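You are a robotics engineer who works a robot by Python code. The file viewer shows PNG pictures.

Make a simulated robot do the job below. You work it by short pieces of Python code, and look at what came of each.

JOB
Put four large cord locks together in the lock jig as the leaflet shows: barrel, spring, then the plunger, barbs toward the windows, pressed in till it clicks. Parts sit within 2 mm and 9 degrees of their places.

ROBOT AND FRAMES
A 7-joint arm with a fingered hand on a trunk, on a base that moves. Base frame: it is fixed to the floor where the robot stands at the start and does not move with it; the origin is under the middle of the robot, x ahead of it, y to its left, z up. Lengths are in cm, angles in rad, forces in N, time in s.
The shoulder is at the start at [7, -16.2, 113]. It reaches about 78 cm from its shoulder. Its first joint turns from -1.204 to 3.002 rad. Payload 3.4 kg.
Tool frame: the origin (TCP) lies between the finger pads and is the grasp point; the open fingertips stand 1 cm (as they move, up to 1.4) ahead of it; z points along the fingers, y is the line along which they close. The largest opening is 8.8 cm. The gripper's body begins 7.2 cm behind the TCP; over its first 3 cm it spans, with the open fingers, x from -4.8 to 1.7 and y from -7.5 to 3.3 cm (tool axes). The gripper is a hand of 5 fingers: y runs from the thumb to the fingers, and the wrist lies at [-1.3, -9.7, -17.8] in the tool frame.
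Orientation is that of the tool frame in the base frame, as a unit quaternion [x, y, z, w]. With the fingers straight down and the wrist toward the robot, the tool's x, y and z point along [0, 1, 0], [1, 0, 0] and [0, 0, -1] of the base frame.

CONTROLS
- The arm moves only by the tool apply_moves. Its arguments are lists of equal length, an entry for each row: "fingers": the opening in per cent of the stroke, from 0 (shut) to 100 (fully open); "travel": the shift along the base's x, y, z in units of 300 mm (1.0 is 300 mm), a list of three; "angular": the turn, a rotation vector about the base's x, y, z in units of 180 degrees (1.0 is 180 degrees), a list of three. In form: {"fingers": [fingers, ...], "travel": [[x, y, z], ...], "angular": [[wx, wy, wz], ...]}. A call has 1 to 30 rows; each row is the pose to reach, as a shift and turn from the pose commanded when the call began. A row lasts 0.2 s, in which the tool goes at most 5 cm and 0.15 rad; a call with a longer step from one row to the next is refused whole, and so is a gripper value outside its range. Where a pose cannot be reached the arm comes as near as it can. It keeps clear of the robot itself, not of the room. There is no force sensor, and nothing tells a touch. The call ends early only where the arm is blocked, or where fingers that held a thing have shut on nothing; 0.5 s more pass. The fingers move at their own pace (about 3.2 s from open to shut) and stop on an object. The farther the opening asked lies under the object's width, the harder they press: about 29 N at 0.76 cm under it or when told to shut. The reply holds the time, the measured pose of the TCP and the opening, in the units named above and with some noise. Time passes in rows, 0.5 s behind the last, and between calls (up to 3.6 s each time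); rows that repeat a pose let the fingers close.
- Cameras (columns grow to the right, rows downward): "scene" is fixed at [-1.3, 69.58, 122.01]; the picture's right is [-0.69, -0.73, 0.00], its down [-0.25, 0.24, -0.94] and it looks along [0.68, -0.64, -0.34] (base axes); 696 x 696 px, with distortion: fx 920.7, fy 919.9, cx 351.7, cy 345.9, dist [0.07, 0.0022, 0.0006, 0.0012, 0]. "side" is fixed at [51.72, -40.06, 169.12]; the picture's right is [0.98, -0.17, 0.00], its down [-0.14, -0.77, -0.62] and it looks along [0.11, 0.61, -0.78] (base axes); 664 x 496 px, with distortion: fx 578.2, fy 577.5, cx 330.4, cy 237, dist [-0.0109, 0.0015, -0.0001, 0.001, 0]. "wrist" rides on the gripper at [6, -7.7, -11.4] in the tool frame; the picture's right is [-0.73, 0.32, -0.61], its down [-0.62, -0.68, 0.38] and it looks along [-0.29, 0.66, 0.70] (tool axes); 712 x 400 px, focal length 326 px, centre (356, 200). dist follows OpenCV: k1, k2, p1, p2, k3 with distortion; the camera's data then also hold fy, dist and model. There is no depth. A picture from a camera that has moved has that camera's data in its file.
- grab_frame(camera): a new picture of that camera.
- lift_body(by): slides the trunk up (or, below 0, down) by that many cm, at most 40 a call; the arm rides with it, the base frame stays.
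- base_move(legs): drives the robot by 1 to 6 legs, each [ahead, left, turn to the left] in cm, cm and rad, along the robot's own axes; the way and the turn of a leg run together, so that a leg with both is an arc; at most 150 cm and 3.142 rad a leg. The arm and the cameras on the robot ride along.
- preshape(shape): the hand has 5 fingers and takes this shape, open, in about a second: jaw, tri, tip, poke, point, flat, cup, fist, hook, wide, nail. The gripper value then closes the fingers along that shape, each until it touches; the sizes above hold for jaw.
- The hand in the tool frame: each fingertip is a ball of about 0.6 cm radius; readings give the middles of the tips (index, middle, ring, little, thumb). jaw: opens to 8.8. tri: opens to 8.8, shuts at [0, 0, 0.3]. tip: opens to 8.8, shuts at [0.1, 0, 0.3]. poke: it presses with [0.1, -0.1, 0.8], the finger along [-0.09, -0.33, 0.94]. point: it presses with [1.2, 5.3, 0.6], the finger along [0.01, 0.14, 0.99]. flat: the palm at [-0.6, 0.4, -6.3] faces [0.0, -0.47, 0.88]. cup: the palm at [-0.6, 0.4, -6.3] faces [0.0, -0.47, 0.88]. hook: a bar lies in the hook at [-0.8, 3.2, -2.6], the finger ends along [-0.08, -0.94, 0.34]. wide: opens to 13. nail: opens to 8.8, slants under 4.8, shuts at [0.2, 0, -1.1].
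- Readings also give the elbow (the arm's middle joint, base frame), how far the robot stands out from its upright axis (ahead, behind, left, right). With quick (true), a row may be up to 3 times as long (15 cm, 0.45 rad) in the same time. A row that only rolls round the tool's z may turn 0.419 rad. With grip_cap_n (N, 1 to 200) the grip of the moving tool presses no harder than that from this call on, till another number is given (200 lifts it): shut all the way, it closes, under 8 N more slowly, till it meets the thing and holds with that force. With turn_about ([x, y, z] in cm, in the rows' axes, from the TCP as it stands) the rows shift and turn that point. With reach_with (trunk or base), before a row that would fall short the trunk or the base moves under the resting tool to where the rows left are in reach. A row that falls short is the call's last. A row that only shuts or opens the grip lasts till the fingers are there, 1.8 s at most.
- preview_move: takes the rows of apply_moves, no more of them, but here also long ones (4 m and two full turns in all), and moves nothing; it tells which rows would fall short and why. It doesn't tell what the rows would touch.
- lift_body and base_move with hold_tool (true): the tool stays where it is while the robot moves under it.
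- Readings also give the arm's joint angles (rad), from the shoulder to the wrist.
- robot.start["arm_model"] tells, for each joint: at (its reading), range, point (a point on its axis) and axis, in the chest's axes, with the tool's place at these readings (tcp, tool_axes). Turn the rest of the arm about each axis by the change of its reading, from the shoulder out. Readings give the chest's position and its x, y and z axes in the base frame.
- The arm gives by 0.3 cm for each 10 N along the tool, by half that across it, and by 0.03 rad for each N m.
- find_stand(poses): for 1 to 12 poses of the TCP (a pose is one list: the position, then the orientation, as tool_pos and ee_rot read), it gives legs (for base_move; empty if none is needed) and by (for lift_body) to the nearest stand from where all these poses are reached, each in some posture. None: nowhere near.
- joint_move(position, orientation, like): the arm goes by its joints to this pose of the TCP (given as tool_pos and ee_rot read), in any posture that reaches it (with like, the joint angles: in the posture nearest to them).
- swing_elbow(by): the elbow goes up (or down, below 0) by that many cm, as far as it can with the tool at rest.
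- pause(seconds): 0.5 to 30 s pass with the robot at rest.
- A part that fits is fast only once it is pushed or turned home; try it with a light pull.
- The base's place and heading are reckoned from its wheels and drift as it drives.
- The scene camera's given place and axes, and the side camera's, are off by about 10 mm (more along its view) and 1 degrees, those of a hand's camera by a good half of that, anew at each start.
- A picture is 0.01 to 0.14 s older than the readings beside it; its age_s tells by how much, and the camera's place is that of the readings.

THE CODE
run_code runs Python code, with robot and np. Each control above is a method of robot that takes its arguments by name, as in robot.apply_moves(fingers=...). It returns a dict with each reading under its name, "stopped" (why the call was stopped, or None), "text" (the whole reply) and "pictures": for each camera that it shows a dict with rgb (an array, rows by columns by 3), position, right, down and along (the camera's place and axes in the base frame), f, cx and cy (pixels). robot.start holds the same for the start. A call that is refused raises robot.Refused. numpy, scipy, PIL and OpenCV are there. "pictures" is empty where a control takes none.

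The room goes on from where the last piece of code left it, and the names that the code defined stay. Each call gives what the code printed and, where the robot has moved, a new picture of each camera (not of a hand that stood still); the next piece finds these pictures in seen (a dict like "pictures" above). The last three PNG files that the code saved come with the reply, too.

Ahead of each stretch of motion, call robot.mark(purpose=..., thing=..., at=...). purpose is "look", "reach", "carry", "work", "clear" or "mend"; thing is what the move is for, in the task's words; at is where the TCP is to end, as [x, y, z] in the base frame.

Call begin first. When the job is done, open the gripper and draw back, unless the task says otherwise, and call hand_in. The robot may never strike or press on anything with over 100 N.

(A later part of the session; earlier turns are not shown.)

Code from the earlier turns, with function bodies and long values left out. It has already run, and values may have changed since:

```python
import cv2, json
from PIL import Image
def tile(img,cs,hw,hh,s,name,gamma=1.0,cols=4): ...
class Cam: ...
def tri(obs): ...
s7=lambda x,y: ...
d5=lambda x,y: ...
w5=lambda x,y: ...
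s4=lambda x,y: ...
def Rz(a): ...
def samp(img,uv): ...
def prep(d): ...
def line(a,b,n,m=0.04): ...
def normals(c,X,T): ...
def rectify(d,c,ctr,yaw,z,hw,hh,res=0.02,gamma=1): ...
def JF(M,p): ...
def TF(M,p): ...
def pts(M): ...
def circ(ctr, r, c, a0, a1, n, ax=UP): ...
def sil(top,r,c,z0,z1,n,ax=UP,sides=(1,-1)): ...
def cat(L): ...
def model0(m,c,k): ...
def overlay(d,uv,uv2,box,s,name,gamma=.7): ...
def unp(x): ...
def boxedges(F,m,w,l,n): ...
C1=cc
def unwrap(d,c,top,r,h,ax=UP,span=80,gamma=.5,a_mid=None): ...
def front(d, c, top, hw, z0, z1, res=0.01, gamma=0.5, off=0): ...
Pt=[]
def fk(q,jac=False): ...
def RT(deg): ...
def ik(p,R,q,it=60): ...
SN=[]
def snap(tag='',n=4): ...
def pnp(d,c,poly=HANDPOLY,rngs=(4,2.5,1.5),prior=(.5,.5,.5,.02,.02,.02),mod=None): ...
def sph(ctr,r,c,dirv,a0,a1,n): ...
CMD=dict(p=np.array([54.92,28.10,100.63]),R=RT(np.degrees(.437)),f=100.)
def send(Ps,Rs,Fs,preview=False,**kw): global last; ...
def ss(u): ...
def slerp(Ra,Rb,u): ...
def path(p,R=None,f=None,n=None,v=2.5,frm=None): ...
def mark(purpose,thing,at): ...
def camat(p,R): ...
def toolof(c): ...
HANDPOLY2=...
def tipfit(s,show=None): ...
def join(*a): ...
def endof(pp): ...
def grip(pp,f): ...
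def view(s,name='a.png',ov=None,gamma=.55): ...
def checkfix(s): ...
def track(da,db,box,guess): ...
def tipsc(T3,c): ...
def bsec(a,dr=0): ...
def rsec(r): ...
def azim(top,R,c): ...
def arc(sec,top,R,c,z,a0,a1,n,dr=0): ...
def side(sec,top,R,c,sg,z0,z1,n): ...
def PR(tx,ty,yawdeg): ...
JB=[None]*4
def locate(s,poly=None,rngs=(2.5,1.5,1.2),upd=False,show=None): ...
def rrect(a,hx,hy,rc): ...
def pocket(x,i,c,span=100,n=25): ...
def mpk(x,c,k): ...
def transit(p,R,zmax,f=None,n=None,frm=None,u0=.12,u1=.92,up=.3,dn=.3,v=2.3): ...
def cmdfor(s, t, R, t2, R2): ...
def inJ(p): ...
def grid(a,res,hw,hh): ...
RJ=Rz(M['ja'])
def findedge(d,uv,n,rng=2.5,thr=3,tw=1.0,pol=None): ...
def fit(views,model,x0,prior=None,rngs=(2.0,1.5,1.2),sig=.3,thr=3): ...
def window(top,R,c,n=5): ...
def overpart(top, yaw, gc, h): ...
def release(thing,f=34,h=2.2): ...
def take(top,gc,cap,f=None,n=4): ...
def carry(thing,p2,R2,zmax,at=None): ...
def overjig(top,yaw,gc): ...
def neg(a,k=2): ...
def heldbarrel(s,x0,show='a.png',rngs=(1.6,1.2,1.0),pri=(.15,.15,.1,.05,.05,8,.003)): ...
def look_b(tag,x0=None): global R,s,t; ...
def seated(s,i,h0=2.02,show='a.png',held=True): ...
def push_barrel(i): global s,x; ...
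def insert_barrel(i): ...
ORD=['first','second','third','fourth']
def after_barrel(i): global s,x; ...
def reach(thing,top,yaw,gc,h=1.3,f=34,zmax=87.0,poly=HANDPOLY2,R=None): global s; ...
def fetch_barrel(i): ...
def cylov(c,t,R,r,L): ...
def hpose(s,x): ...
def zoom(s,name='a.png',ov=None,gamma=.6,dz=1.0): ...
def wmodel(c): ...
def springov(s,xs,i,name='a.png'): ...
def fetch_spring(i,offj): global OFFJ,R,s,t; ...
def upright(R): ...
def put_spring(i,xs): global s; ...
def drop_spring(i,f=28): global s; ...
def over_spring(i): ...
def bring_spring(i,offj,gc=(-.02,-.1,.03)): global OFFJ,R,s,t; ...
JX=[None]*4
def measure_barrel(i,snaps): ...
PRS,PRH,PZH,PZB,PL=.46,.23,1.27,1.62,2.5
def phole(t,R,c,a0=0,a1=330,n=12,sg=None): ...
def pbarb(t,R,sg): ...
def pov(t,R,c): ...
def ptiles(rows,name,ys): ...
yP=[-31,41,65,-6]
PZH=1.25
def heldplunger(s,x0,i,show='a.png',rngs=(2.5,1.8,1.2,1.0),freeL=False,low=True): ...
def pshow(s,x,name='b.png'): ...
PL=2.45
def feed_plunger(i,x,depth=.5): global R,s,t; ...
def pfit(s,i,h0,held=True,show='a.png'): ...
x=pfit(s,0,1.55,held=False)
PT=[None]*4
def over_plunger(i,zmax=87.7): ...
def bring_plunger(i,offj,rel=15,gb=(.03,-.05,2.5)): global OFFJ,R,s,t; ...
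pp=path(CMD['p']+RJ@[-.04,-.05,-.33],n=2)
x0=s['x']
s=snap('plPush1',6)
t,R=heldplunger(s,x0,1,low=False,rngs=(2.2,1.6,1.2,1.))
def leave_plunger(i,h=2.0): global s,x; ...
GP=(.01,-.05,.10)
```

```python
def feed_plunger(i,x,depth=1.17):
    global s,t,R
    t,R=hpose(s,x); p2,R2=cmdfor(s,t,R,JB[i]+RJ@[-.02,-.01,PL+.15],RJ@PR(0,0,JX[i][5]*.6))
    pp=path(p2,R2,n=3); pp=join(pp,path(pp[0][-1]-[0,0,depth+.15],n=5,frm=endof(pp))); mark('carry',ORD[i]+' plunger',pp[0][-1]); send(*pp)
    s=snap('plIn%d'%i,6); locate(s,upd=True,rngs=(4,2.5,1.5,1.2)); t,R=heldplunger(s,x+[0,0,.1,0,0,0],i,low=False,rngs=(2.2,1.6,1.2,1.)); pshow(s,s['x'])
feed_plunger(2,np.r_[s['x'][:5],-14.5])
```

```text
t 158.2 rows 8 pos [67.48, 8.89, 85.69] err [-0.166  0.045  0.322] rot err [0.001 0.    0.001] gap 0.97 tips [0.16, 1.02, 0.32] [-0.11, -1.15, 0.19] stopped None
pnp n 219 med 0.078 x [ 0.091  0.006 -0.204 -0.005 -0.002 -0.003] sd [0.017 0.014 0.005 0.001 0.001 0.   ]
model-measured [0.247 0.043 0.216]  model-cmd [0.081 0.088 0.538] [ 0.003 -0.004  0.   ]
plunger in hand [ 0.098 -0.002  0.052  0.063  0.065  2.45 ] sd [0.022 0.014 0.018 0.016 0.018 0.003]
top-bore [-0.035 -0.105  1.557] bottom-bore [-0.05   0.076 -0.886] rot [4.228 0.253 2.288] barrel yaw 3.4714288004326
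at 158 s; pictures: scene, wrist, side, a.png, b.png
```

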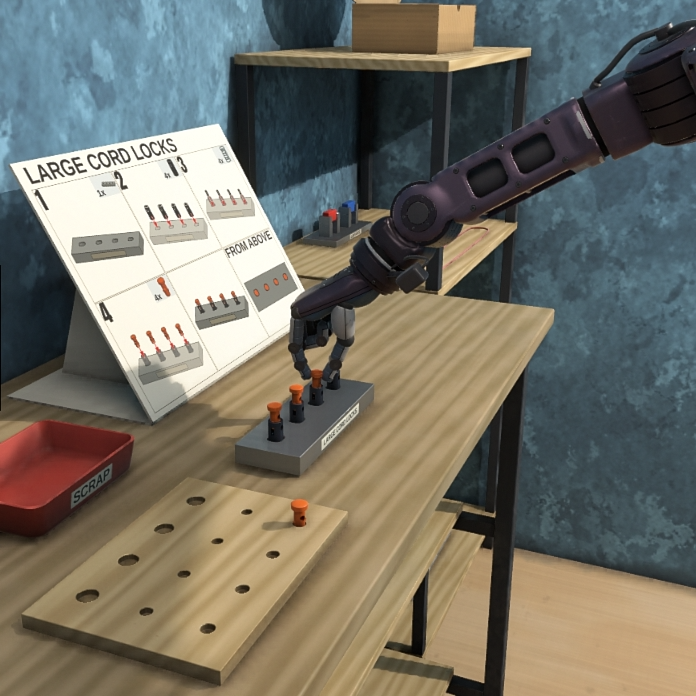

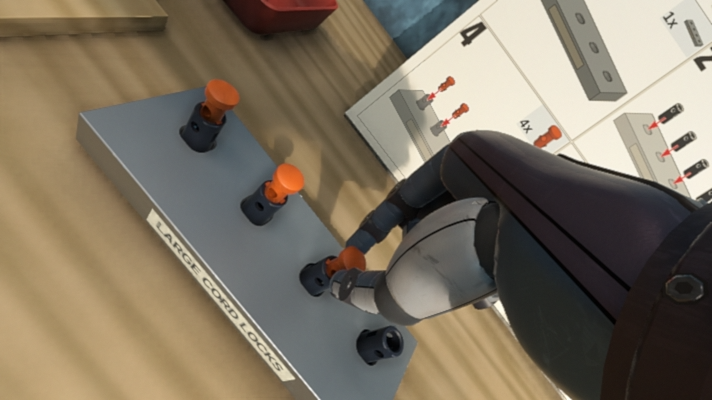

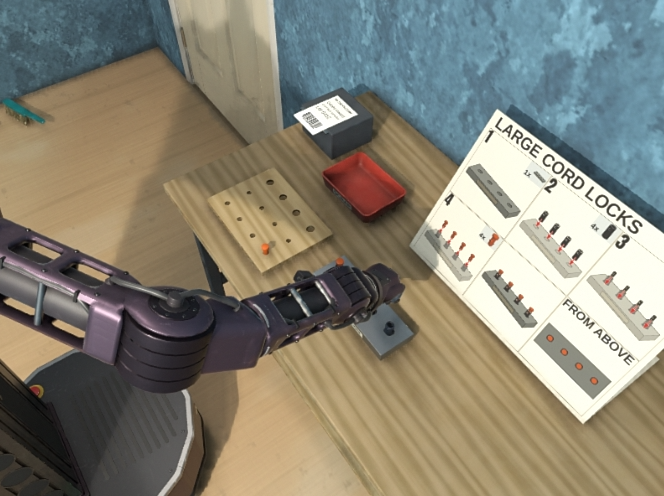

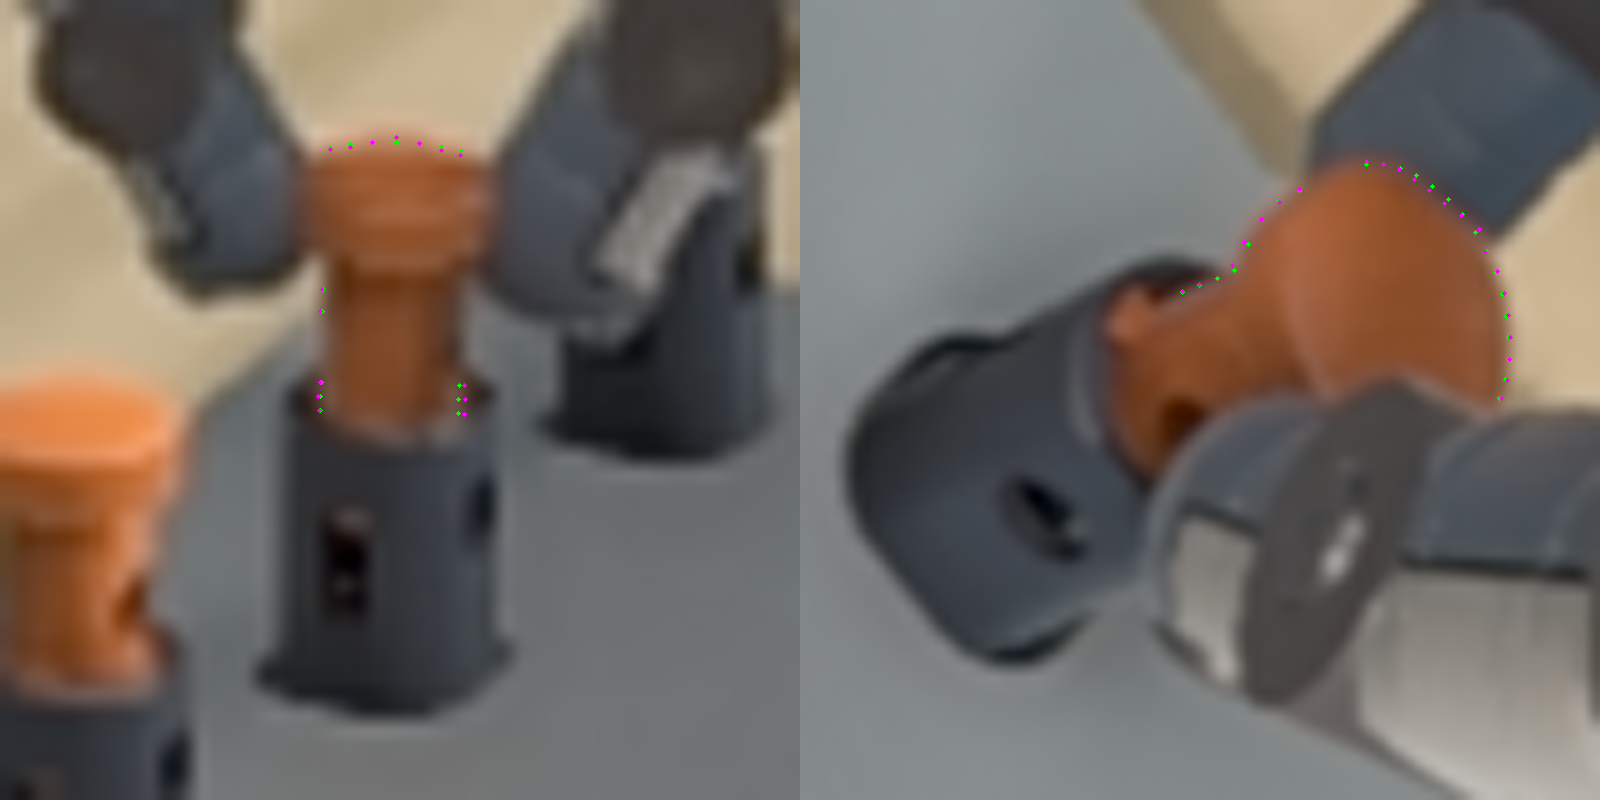

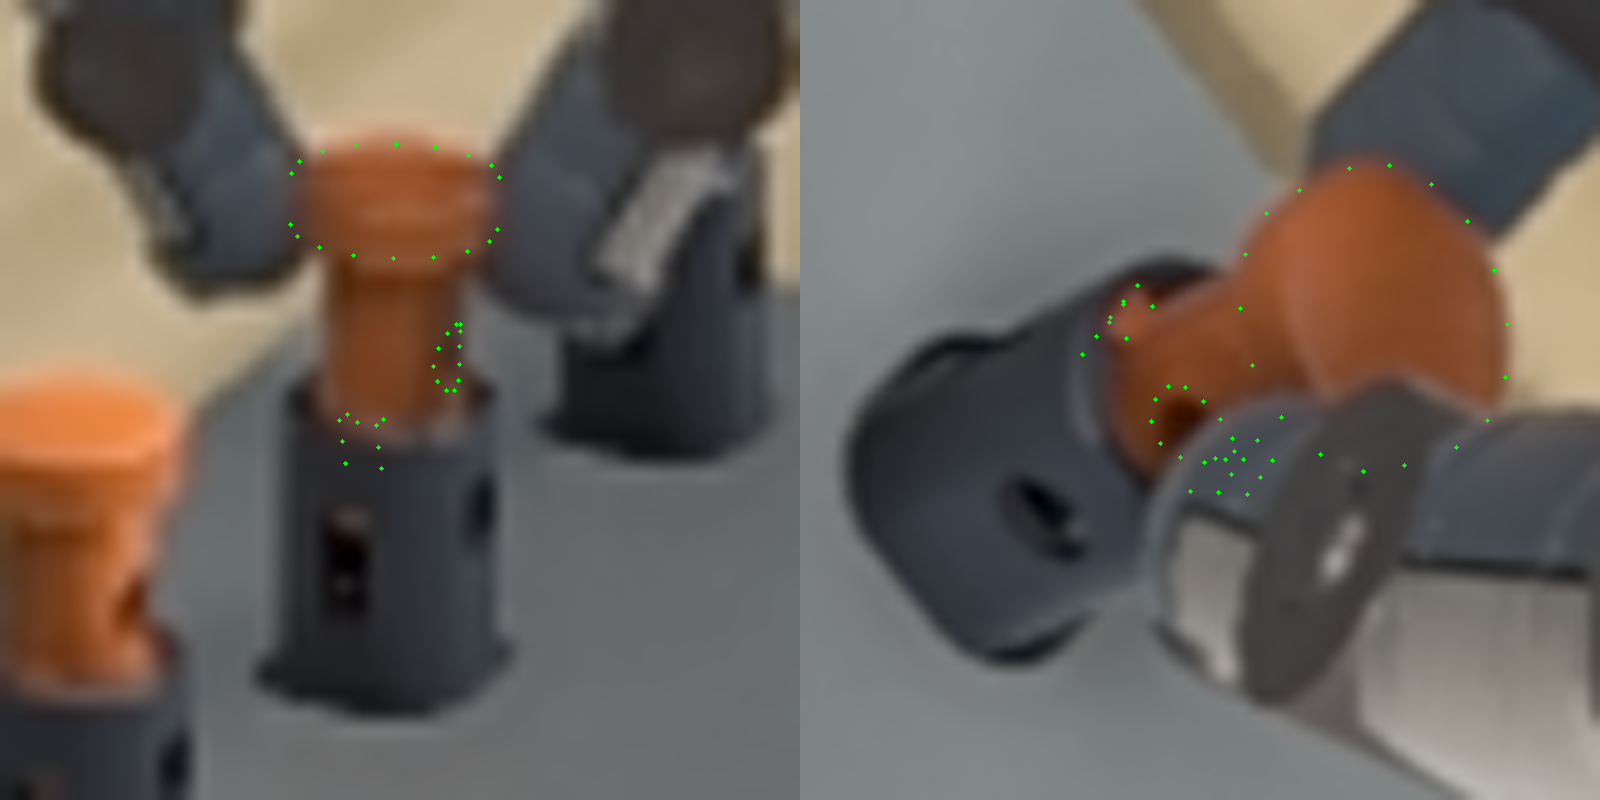

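```python
def unw(d,c,t,R,r,z0,z1,a0,a1,ppd=5,gamma=.8,gain=1.6):
    A=np.radians(np.arange(a0,a1,1/ppd)); Z=np.arange(z0,z1,r*np.radians(1/ppd))
    X=t+(np.stack([r*np.cos(A)[None,:]+0*Z[:,None],r*np.sin(A)[None,:]+0*Z[:,None],-Z[:,None]+0*A[None,:]],-1))@R.T
    uv=(c.proj(X)-.5).astype(np.float32); o=cv2.remap(d['f32'].astype(np.float32),uv[...,0],uv[...,1],cv2.INTER_CUBIC); o=(255*(np.clip(o*gain,0,255)/255)**gamma).astype(np.uint8)
    for a in range(a0,a1,10):
        xx=int((a-a0)*ppd); cv2.line(o,(xx,0),(xx,10),(0,255,0),1); cv2.putText(o,str(a),(xx-12,24),0,.4,(0,255,0),1)
    for ph in np.radians(np.arange(0,360,20)):
        a=180+np.degrees(np.arcsin(PRH*np.cos(ph)/PRS)); cv2.circle(o,(int((a-a0)*ppd),int((PZH+PRH*np.sin(ph)-z0)/(r*np.radians(1/ppd)))),1,(0,255,0),-1)
    return o
def ytile(q,t,R): return np.hstack([unw(q['W'],q['c'],t,R,PRS,.85,1.75,70,230,gamma=1),unw(q['S'],C1['S'],t,R,PRS,.85,1.75,50,190,gamma=1)])
sa,sb=SN[-2],SN[-1]
Image.fromarray(np.vstack([ytile(SN[-3],Pt[2],Rz(np.radians(yP[2]))),ytile(sa,*hpose(sa,sa['x'])),ytile(sb,*hpose(sb,sb['x']))])).save('a.png')
```

```text
at 158 s; pictures: a.png
```

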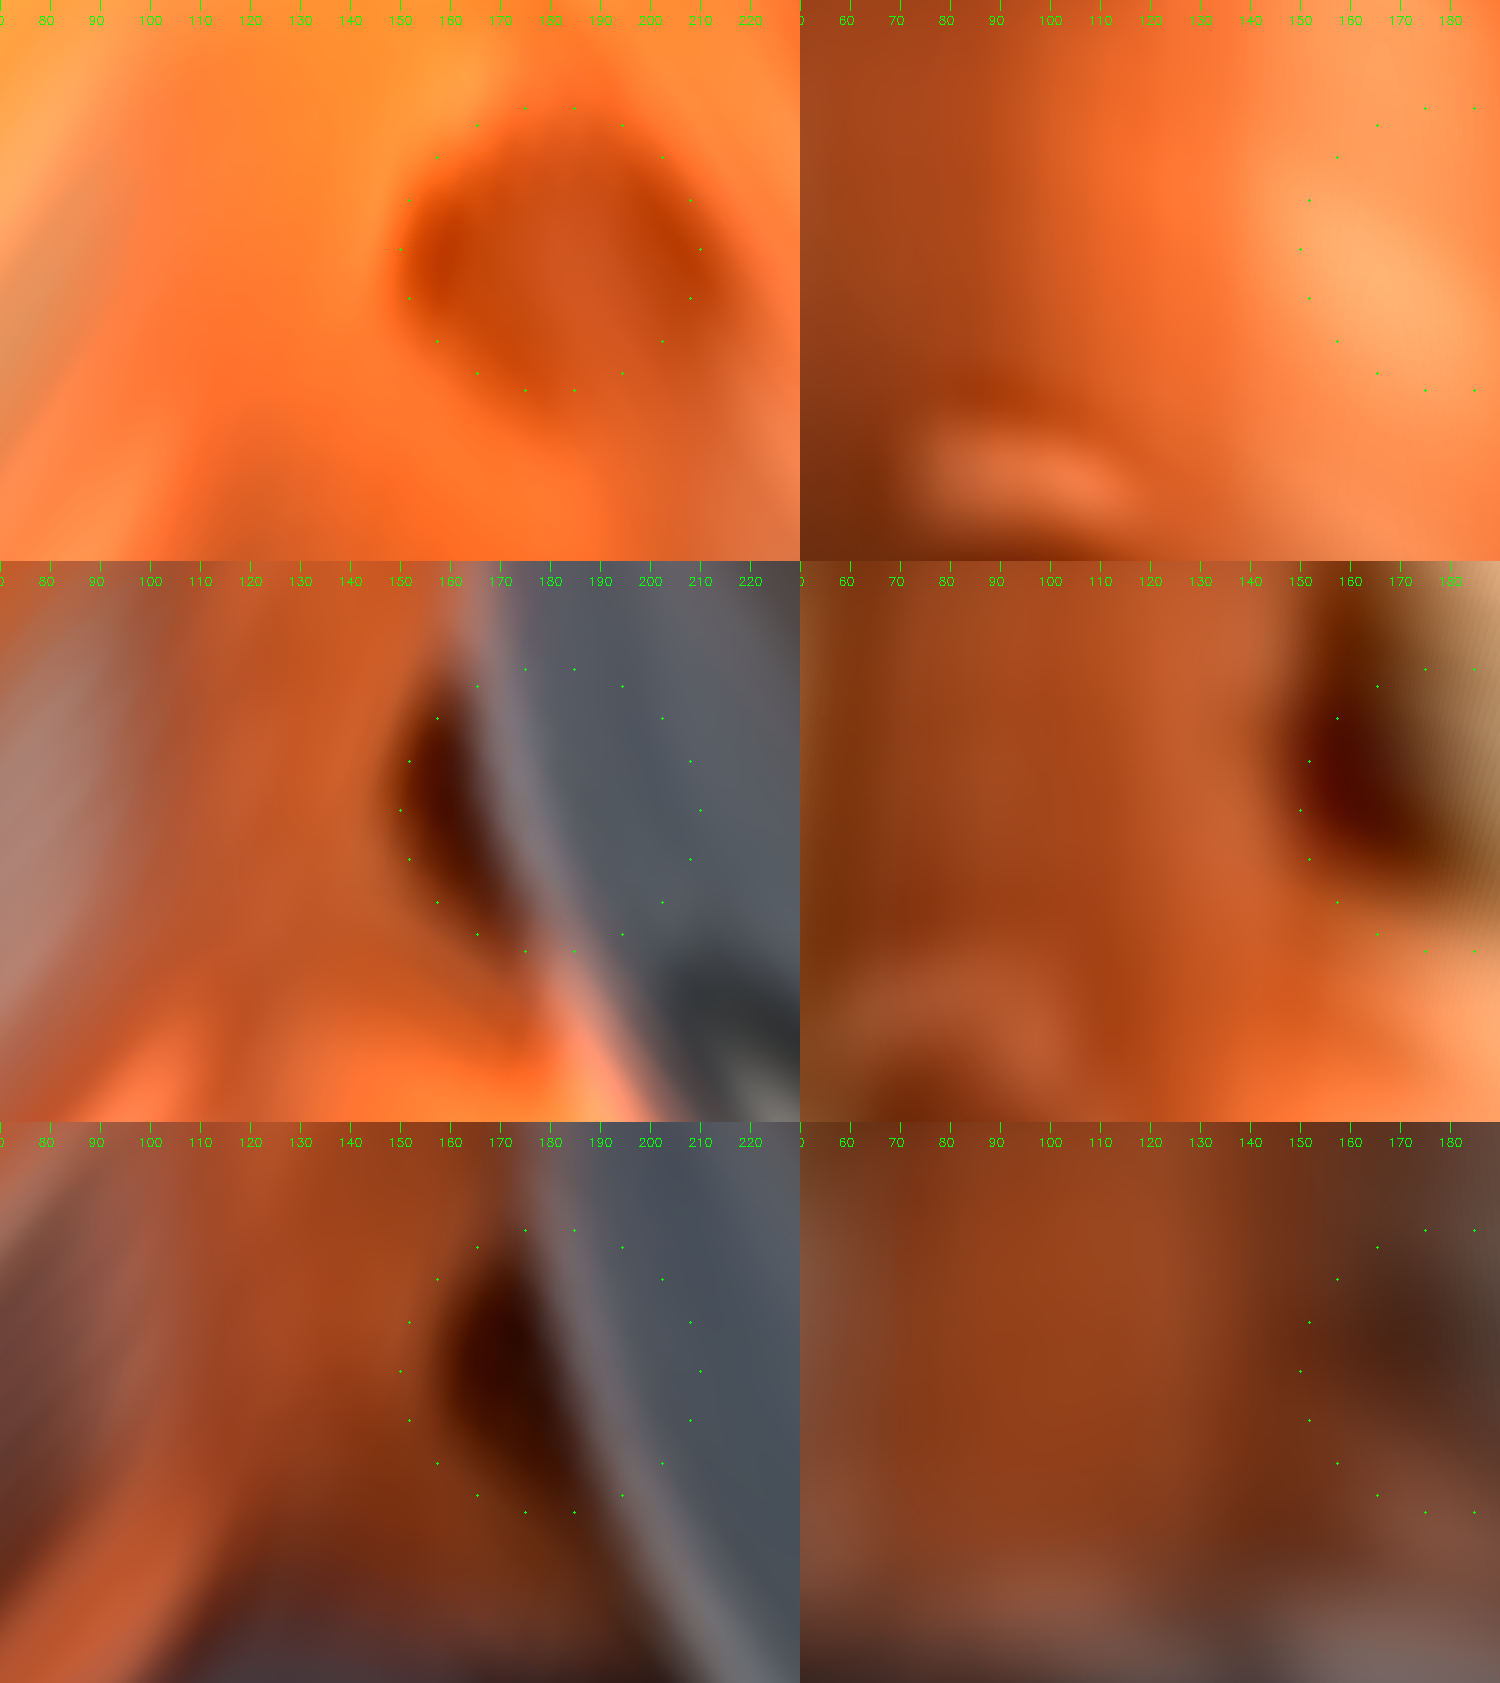

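```python
print('PL',PL,'PRS',PRS,'PRH',PRH,'PZH',PZH,'GP',GP); print(s['x']); print(JB, [j[5] for j in JX], PT)
t,R=hpose(s,s['x']); Image.fromarray(ytile(s,t,R)).save('c.png'); pshow(s,s['x']); zoom(s,'a.png',dz=1.6,gamma=.8)
```

```text
PL 2.45 PRS 0.46 PRH 0.23 PZH 1.25 GP (0.01, -0.05, 0.1)
[  0.098  -0.002   0.052   0.063   0.065 -14.5  ]
[array([63.799, 17.853, 84.405]), array([65.807, 13.458, 84.406]), array([67.788,  9.103, 84.408]), array([69.775,  4.77 , 84.408])] [np.float64(-1.7391157483684545), np.float64(2.9671293095393105), np.float64(3.4714288004326), np.float64(5.6501336893844)] [array([63.904, 17.912, 85.935]), array([65.867, 13.495, 85.993]), None, None]
at 158 s; pictures: c.png, b.png, a.png
```

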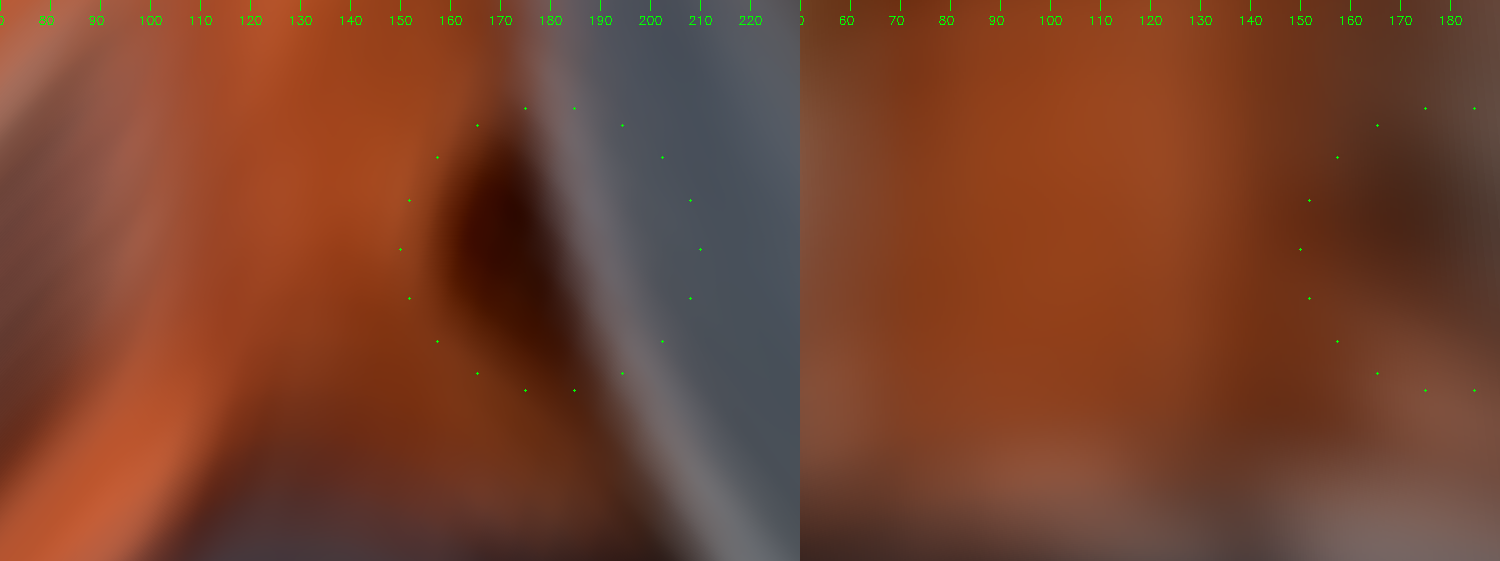

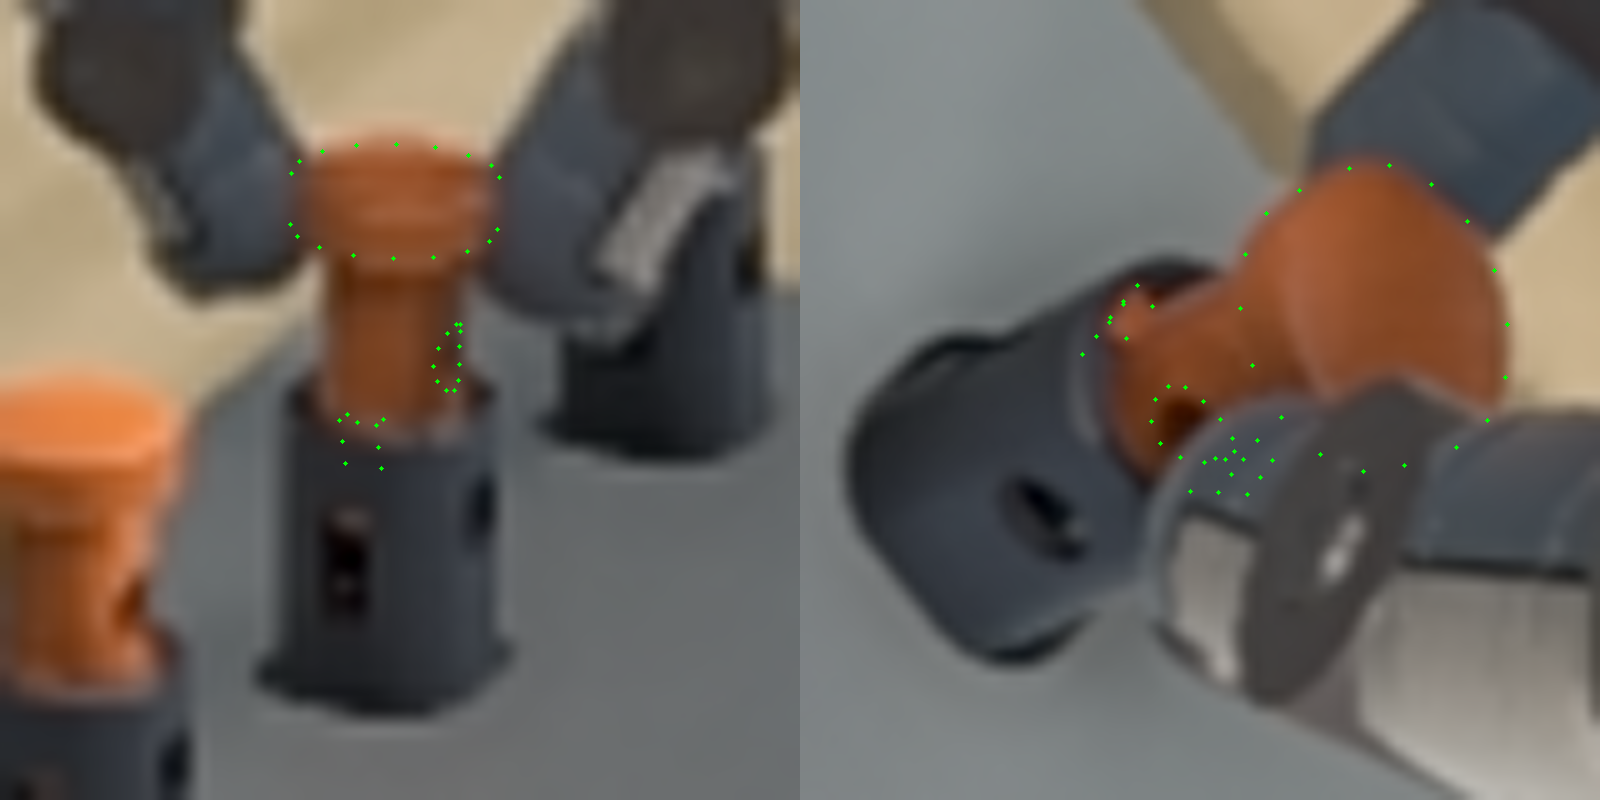

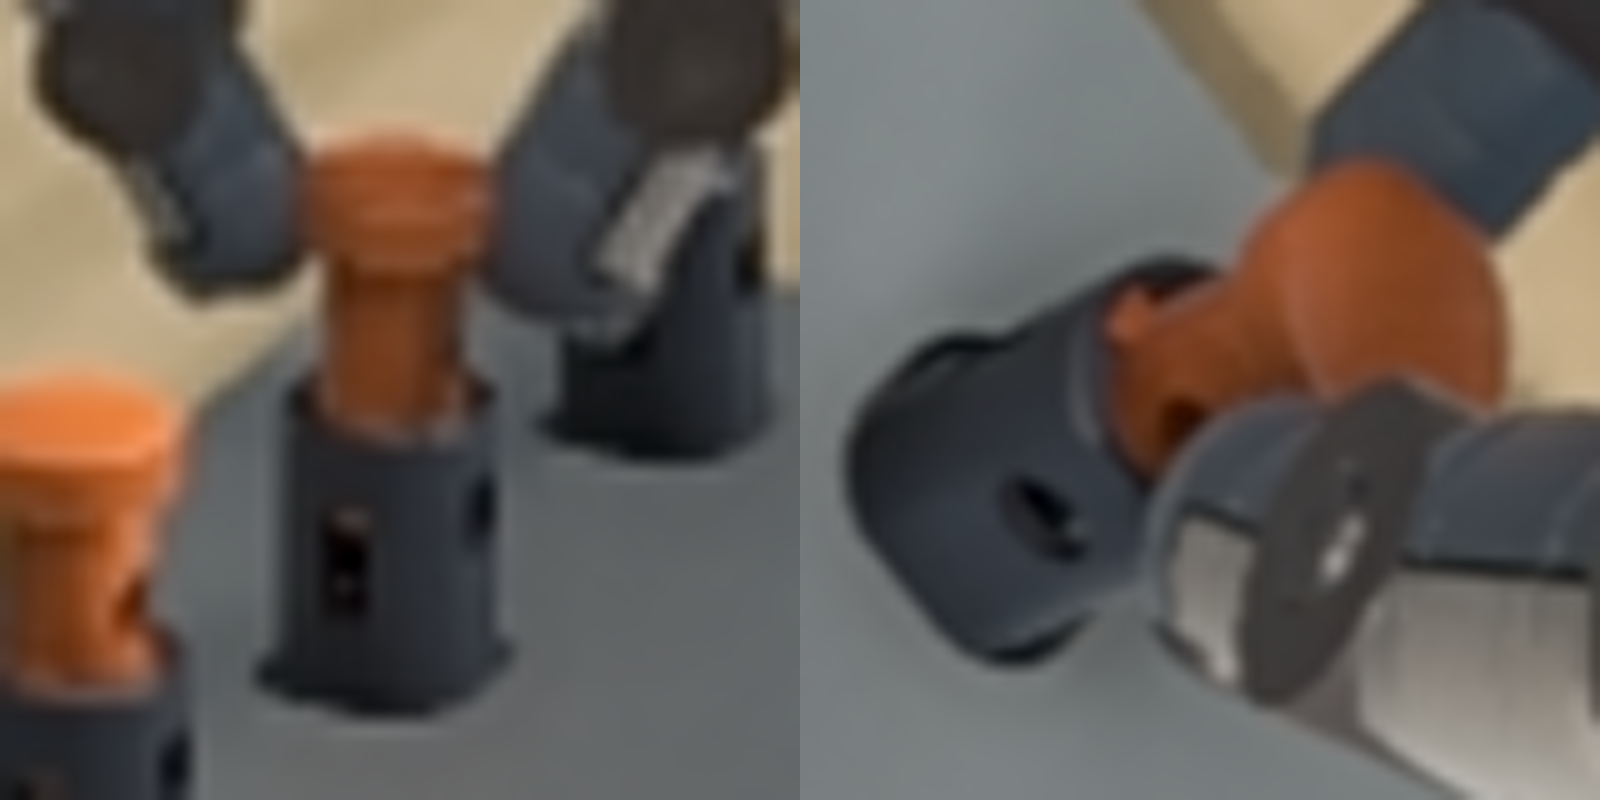

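```python
t,R=hpose(s,s['x']); xprev=s['x'].copy()
p2,R2=cmdfor(s,t,R,t+RJ@[0.03,0.08,0],Rz(np.radians(-6))@R)
pp=path(p2,R2,n=3); mark('work','third plunger',p2); send(*pp)
s=snap('plTurn2',6); locate(s,upd=True,rngs=(4,2.5,1.5,1.2)); t,R=heldplunger(s,np.r_[xprev[:5],xprev[5]+6.5],2,low=False,rngs=(2.2,1.6,1.2,1.)); pshow(s,s['x']); Image.fromarray(ytile(s,t,R)).save('c.png')
```

```text
t 159.2 rows 3 pos [67.62, 9.01, 85.6] err [-0.014  0.071  0.232] rot err [ 0.005 -0.     0.005] gap 0.97 tips [0.16, 1.02, 0.32] [-0.11, -1.15, 0.19] stopped None
pnp n 211 med 0.081 x [ 0.034  0.066  0.044 -0.004  0.003 -0.   ] sd [0.018 0.014 0.006 0.001 0.001 0.   ]
model-measured [0.128 0.028 0.26 ]  model-cmd [0.114 0.099 0.492] [ 0.006 -0.003  0.004]
plunger in hand [0.042 0.02  0.109 0.089 0.049 2.45 ] sd [0.022 0.014 0.021 0.023 0.018 0.003]
top-bore [-0.035 -0.019  1.564] bottom-bore [-0.004  0.242 -0.872] rot [ 6.09  -0.892  3.049] barrel yaw 3.4714288004326
at 159 s; pictures: scene, wrist, side, a.png, b.png, c.png
```

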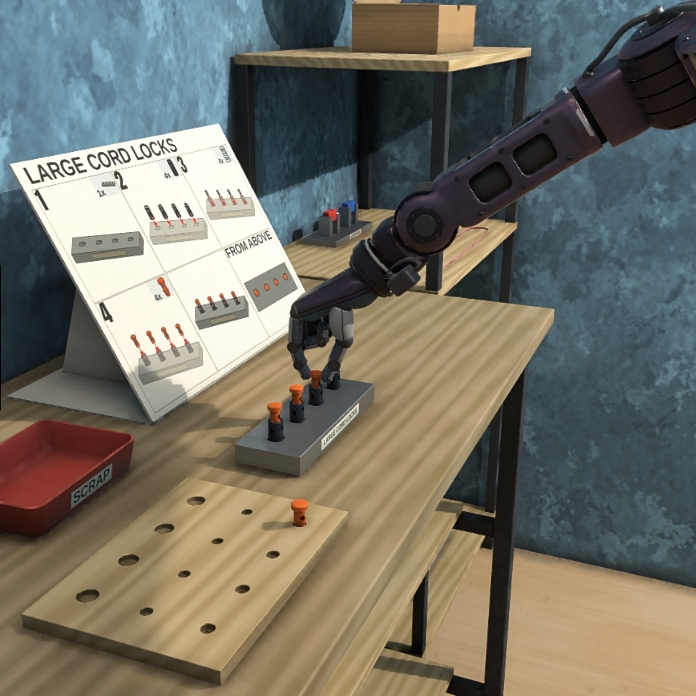

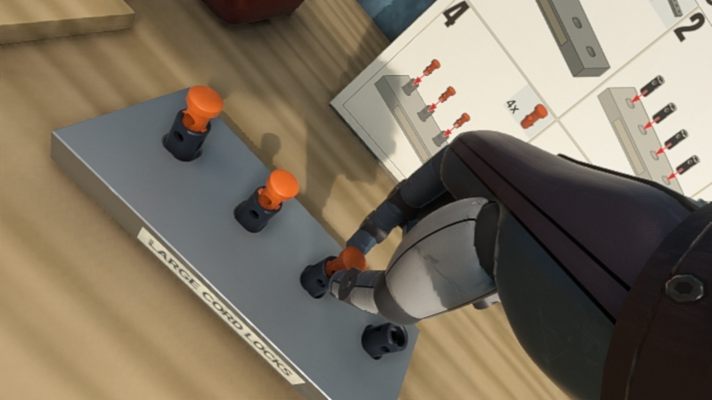

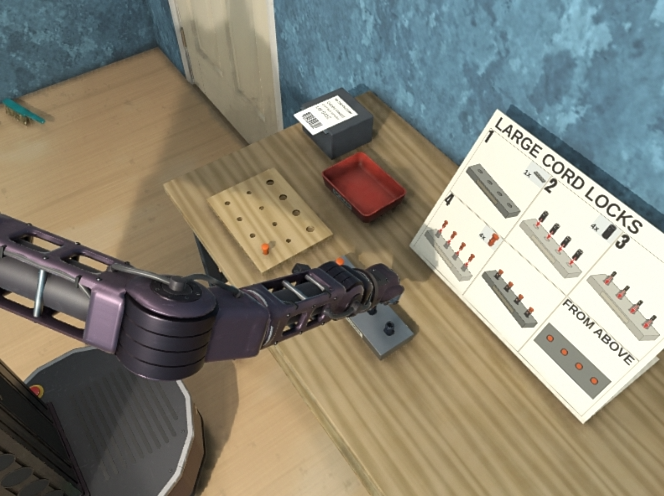

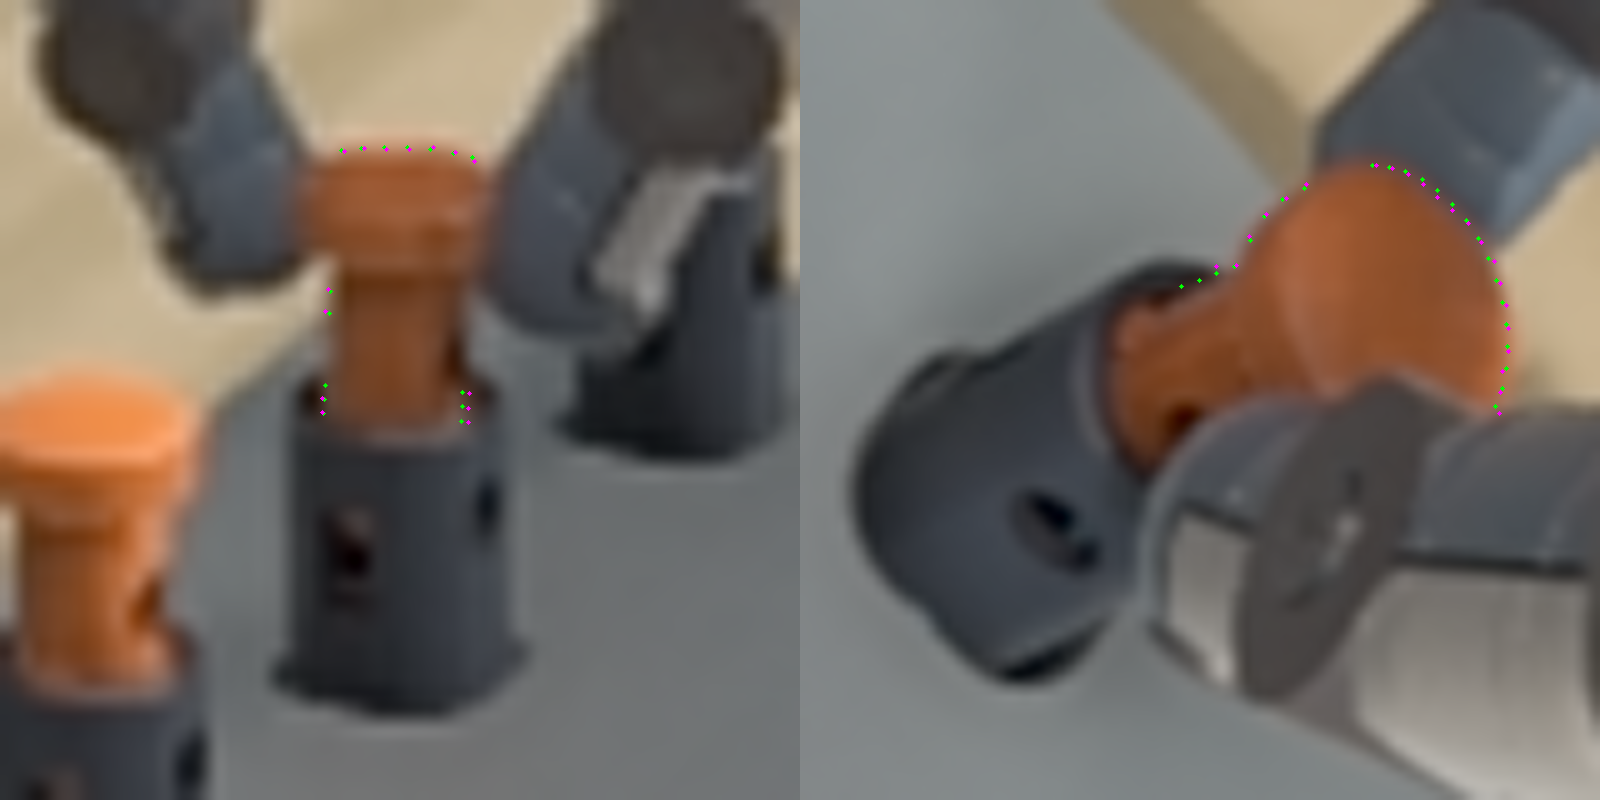

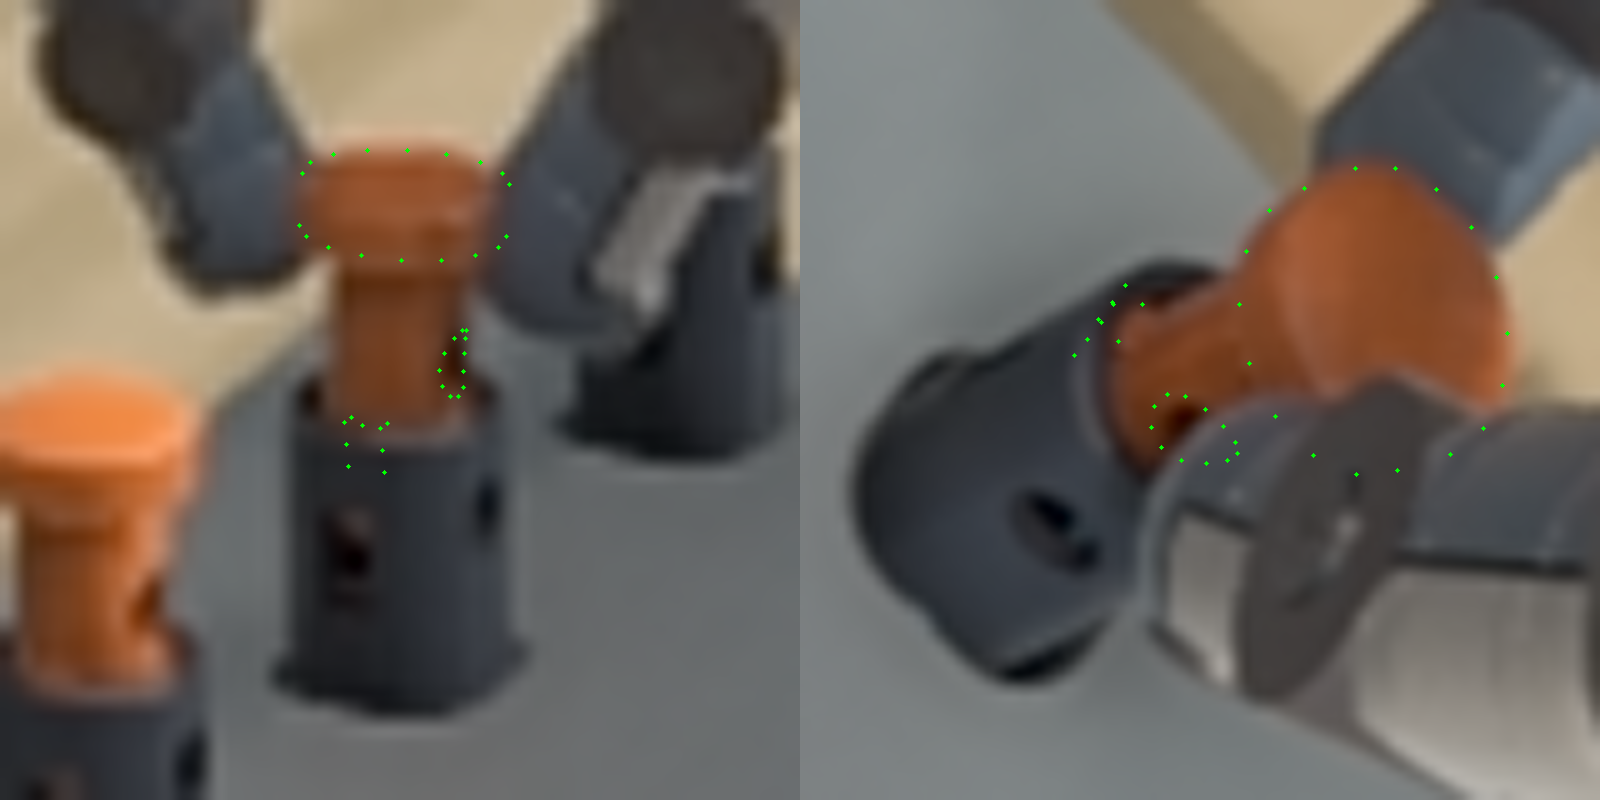

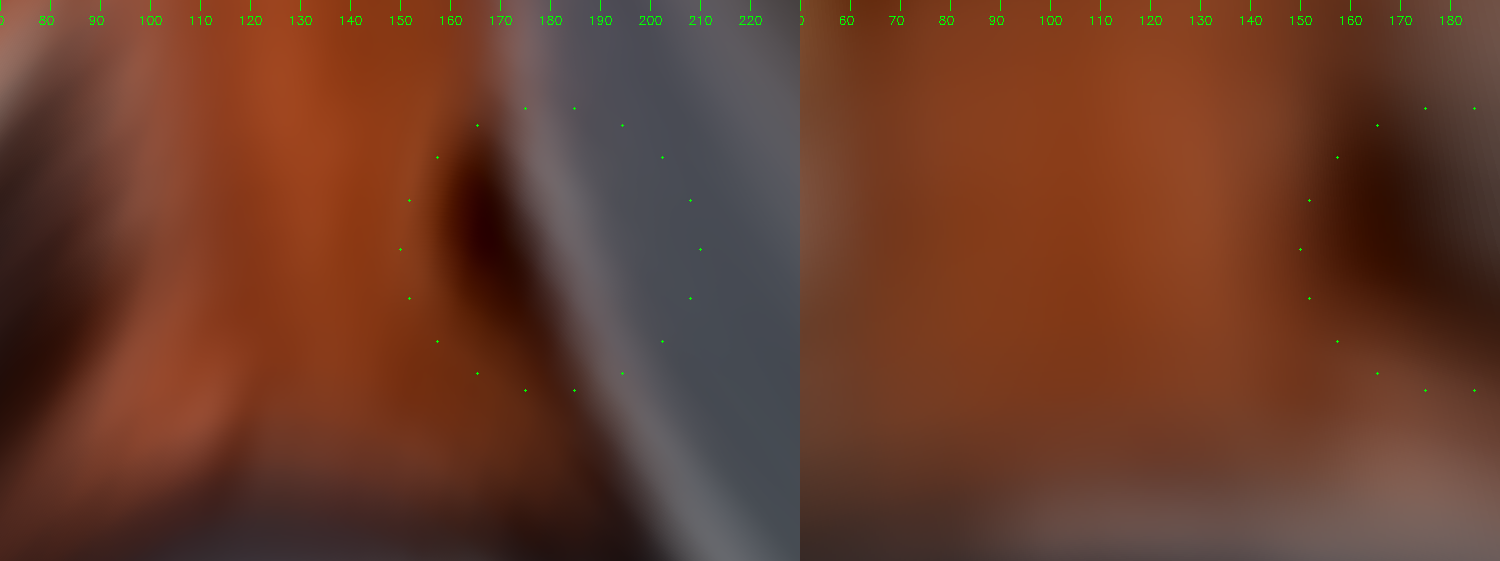

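```python
def onaxis(t,i,yaw):
    d=RJ.T@(t-JB[i]); h=d[2]+.3
    return RJ@PR(-d[1]/h,d[0]/h,yaw)
x=pfit(s,2,1.56); t=JB[2]+RJ@x; R=onaxis(t,2,JX[2][5])
Image.fromarray(ytile(s,t,R)).save('c.png')
zoom(s,'b.png',[(pov(t,R,c),None) for c in (C1['S'],s['c'])],dz=1.6,gamma=.75)
Image.fromarray(np.vstack([ytile(s,PT[i],onaxis(PT[i],i,JX[i][5])) for i in (0,1)])).save('a.png')
```

```text
plunger top over bore [ 0.033 -0.01   1.496] [0.019 0.009 0.017]
at 159 s; pictures: c.png, b.png, a.png
```

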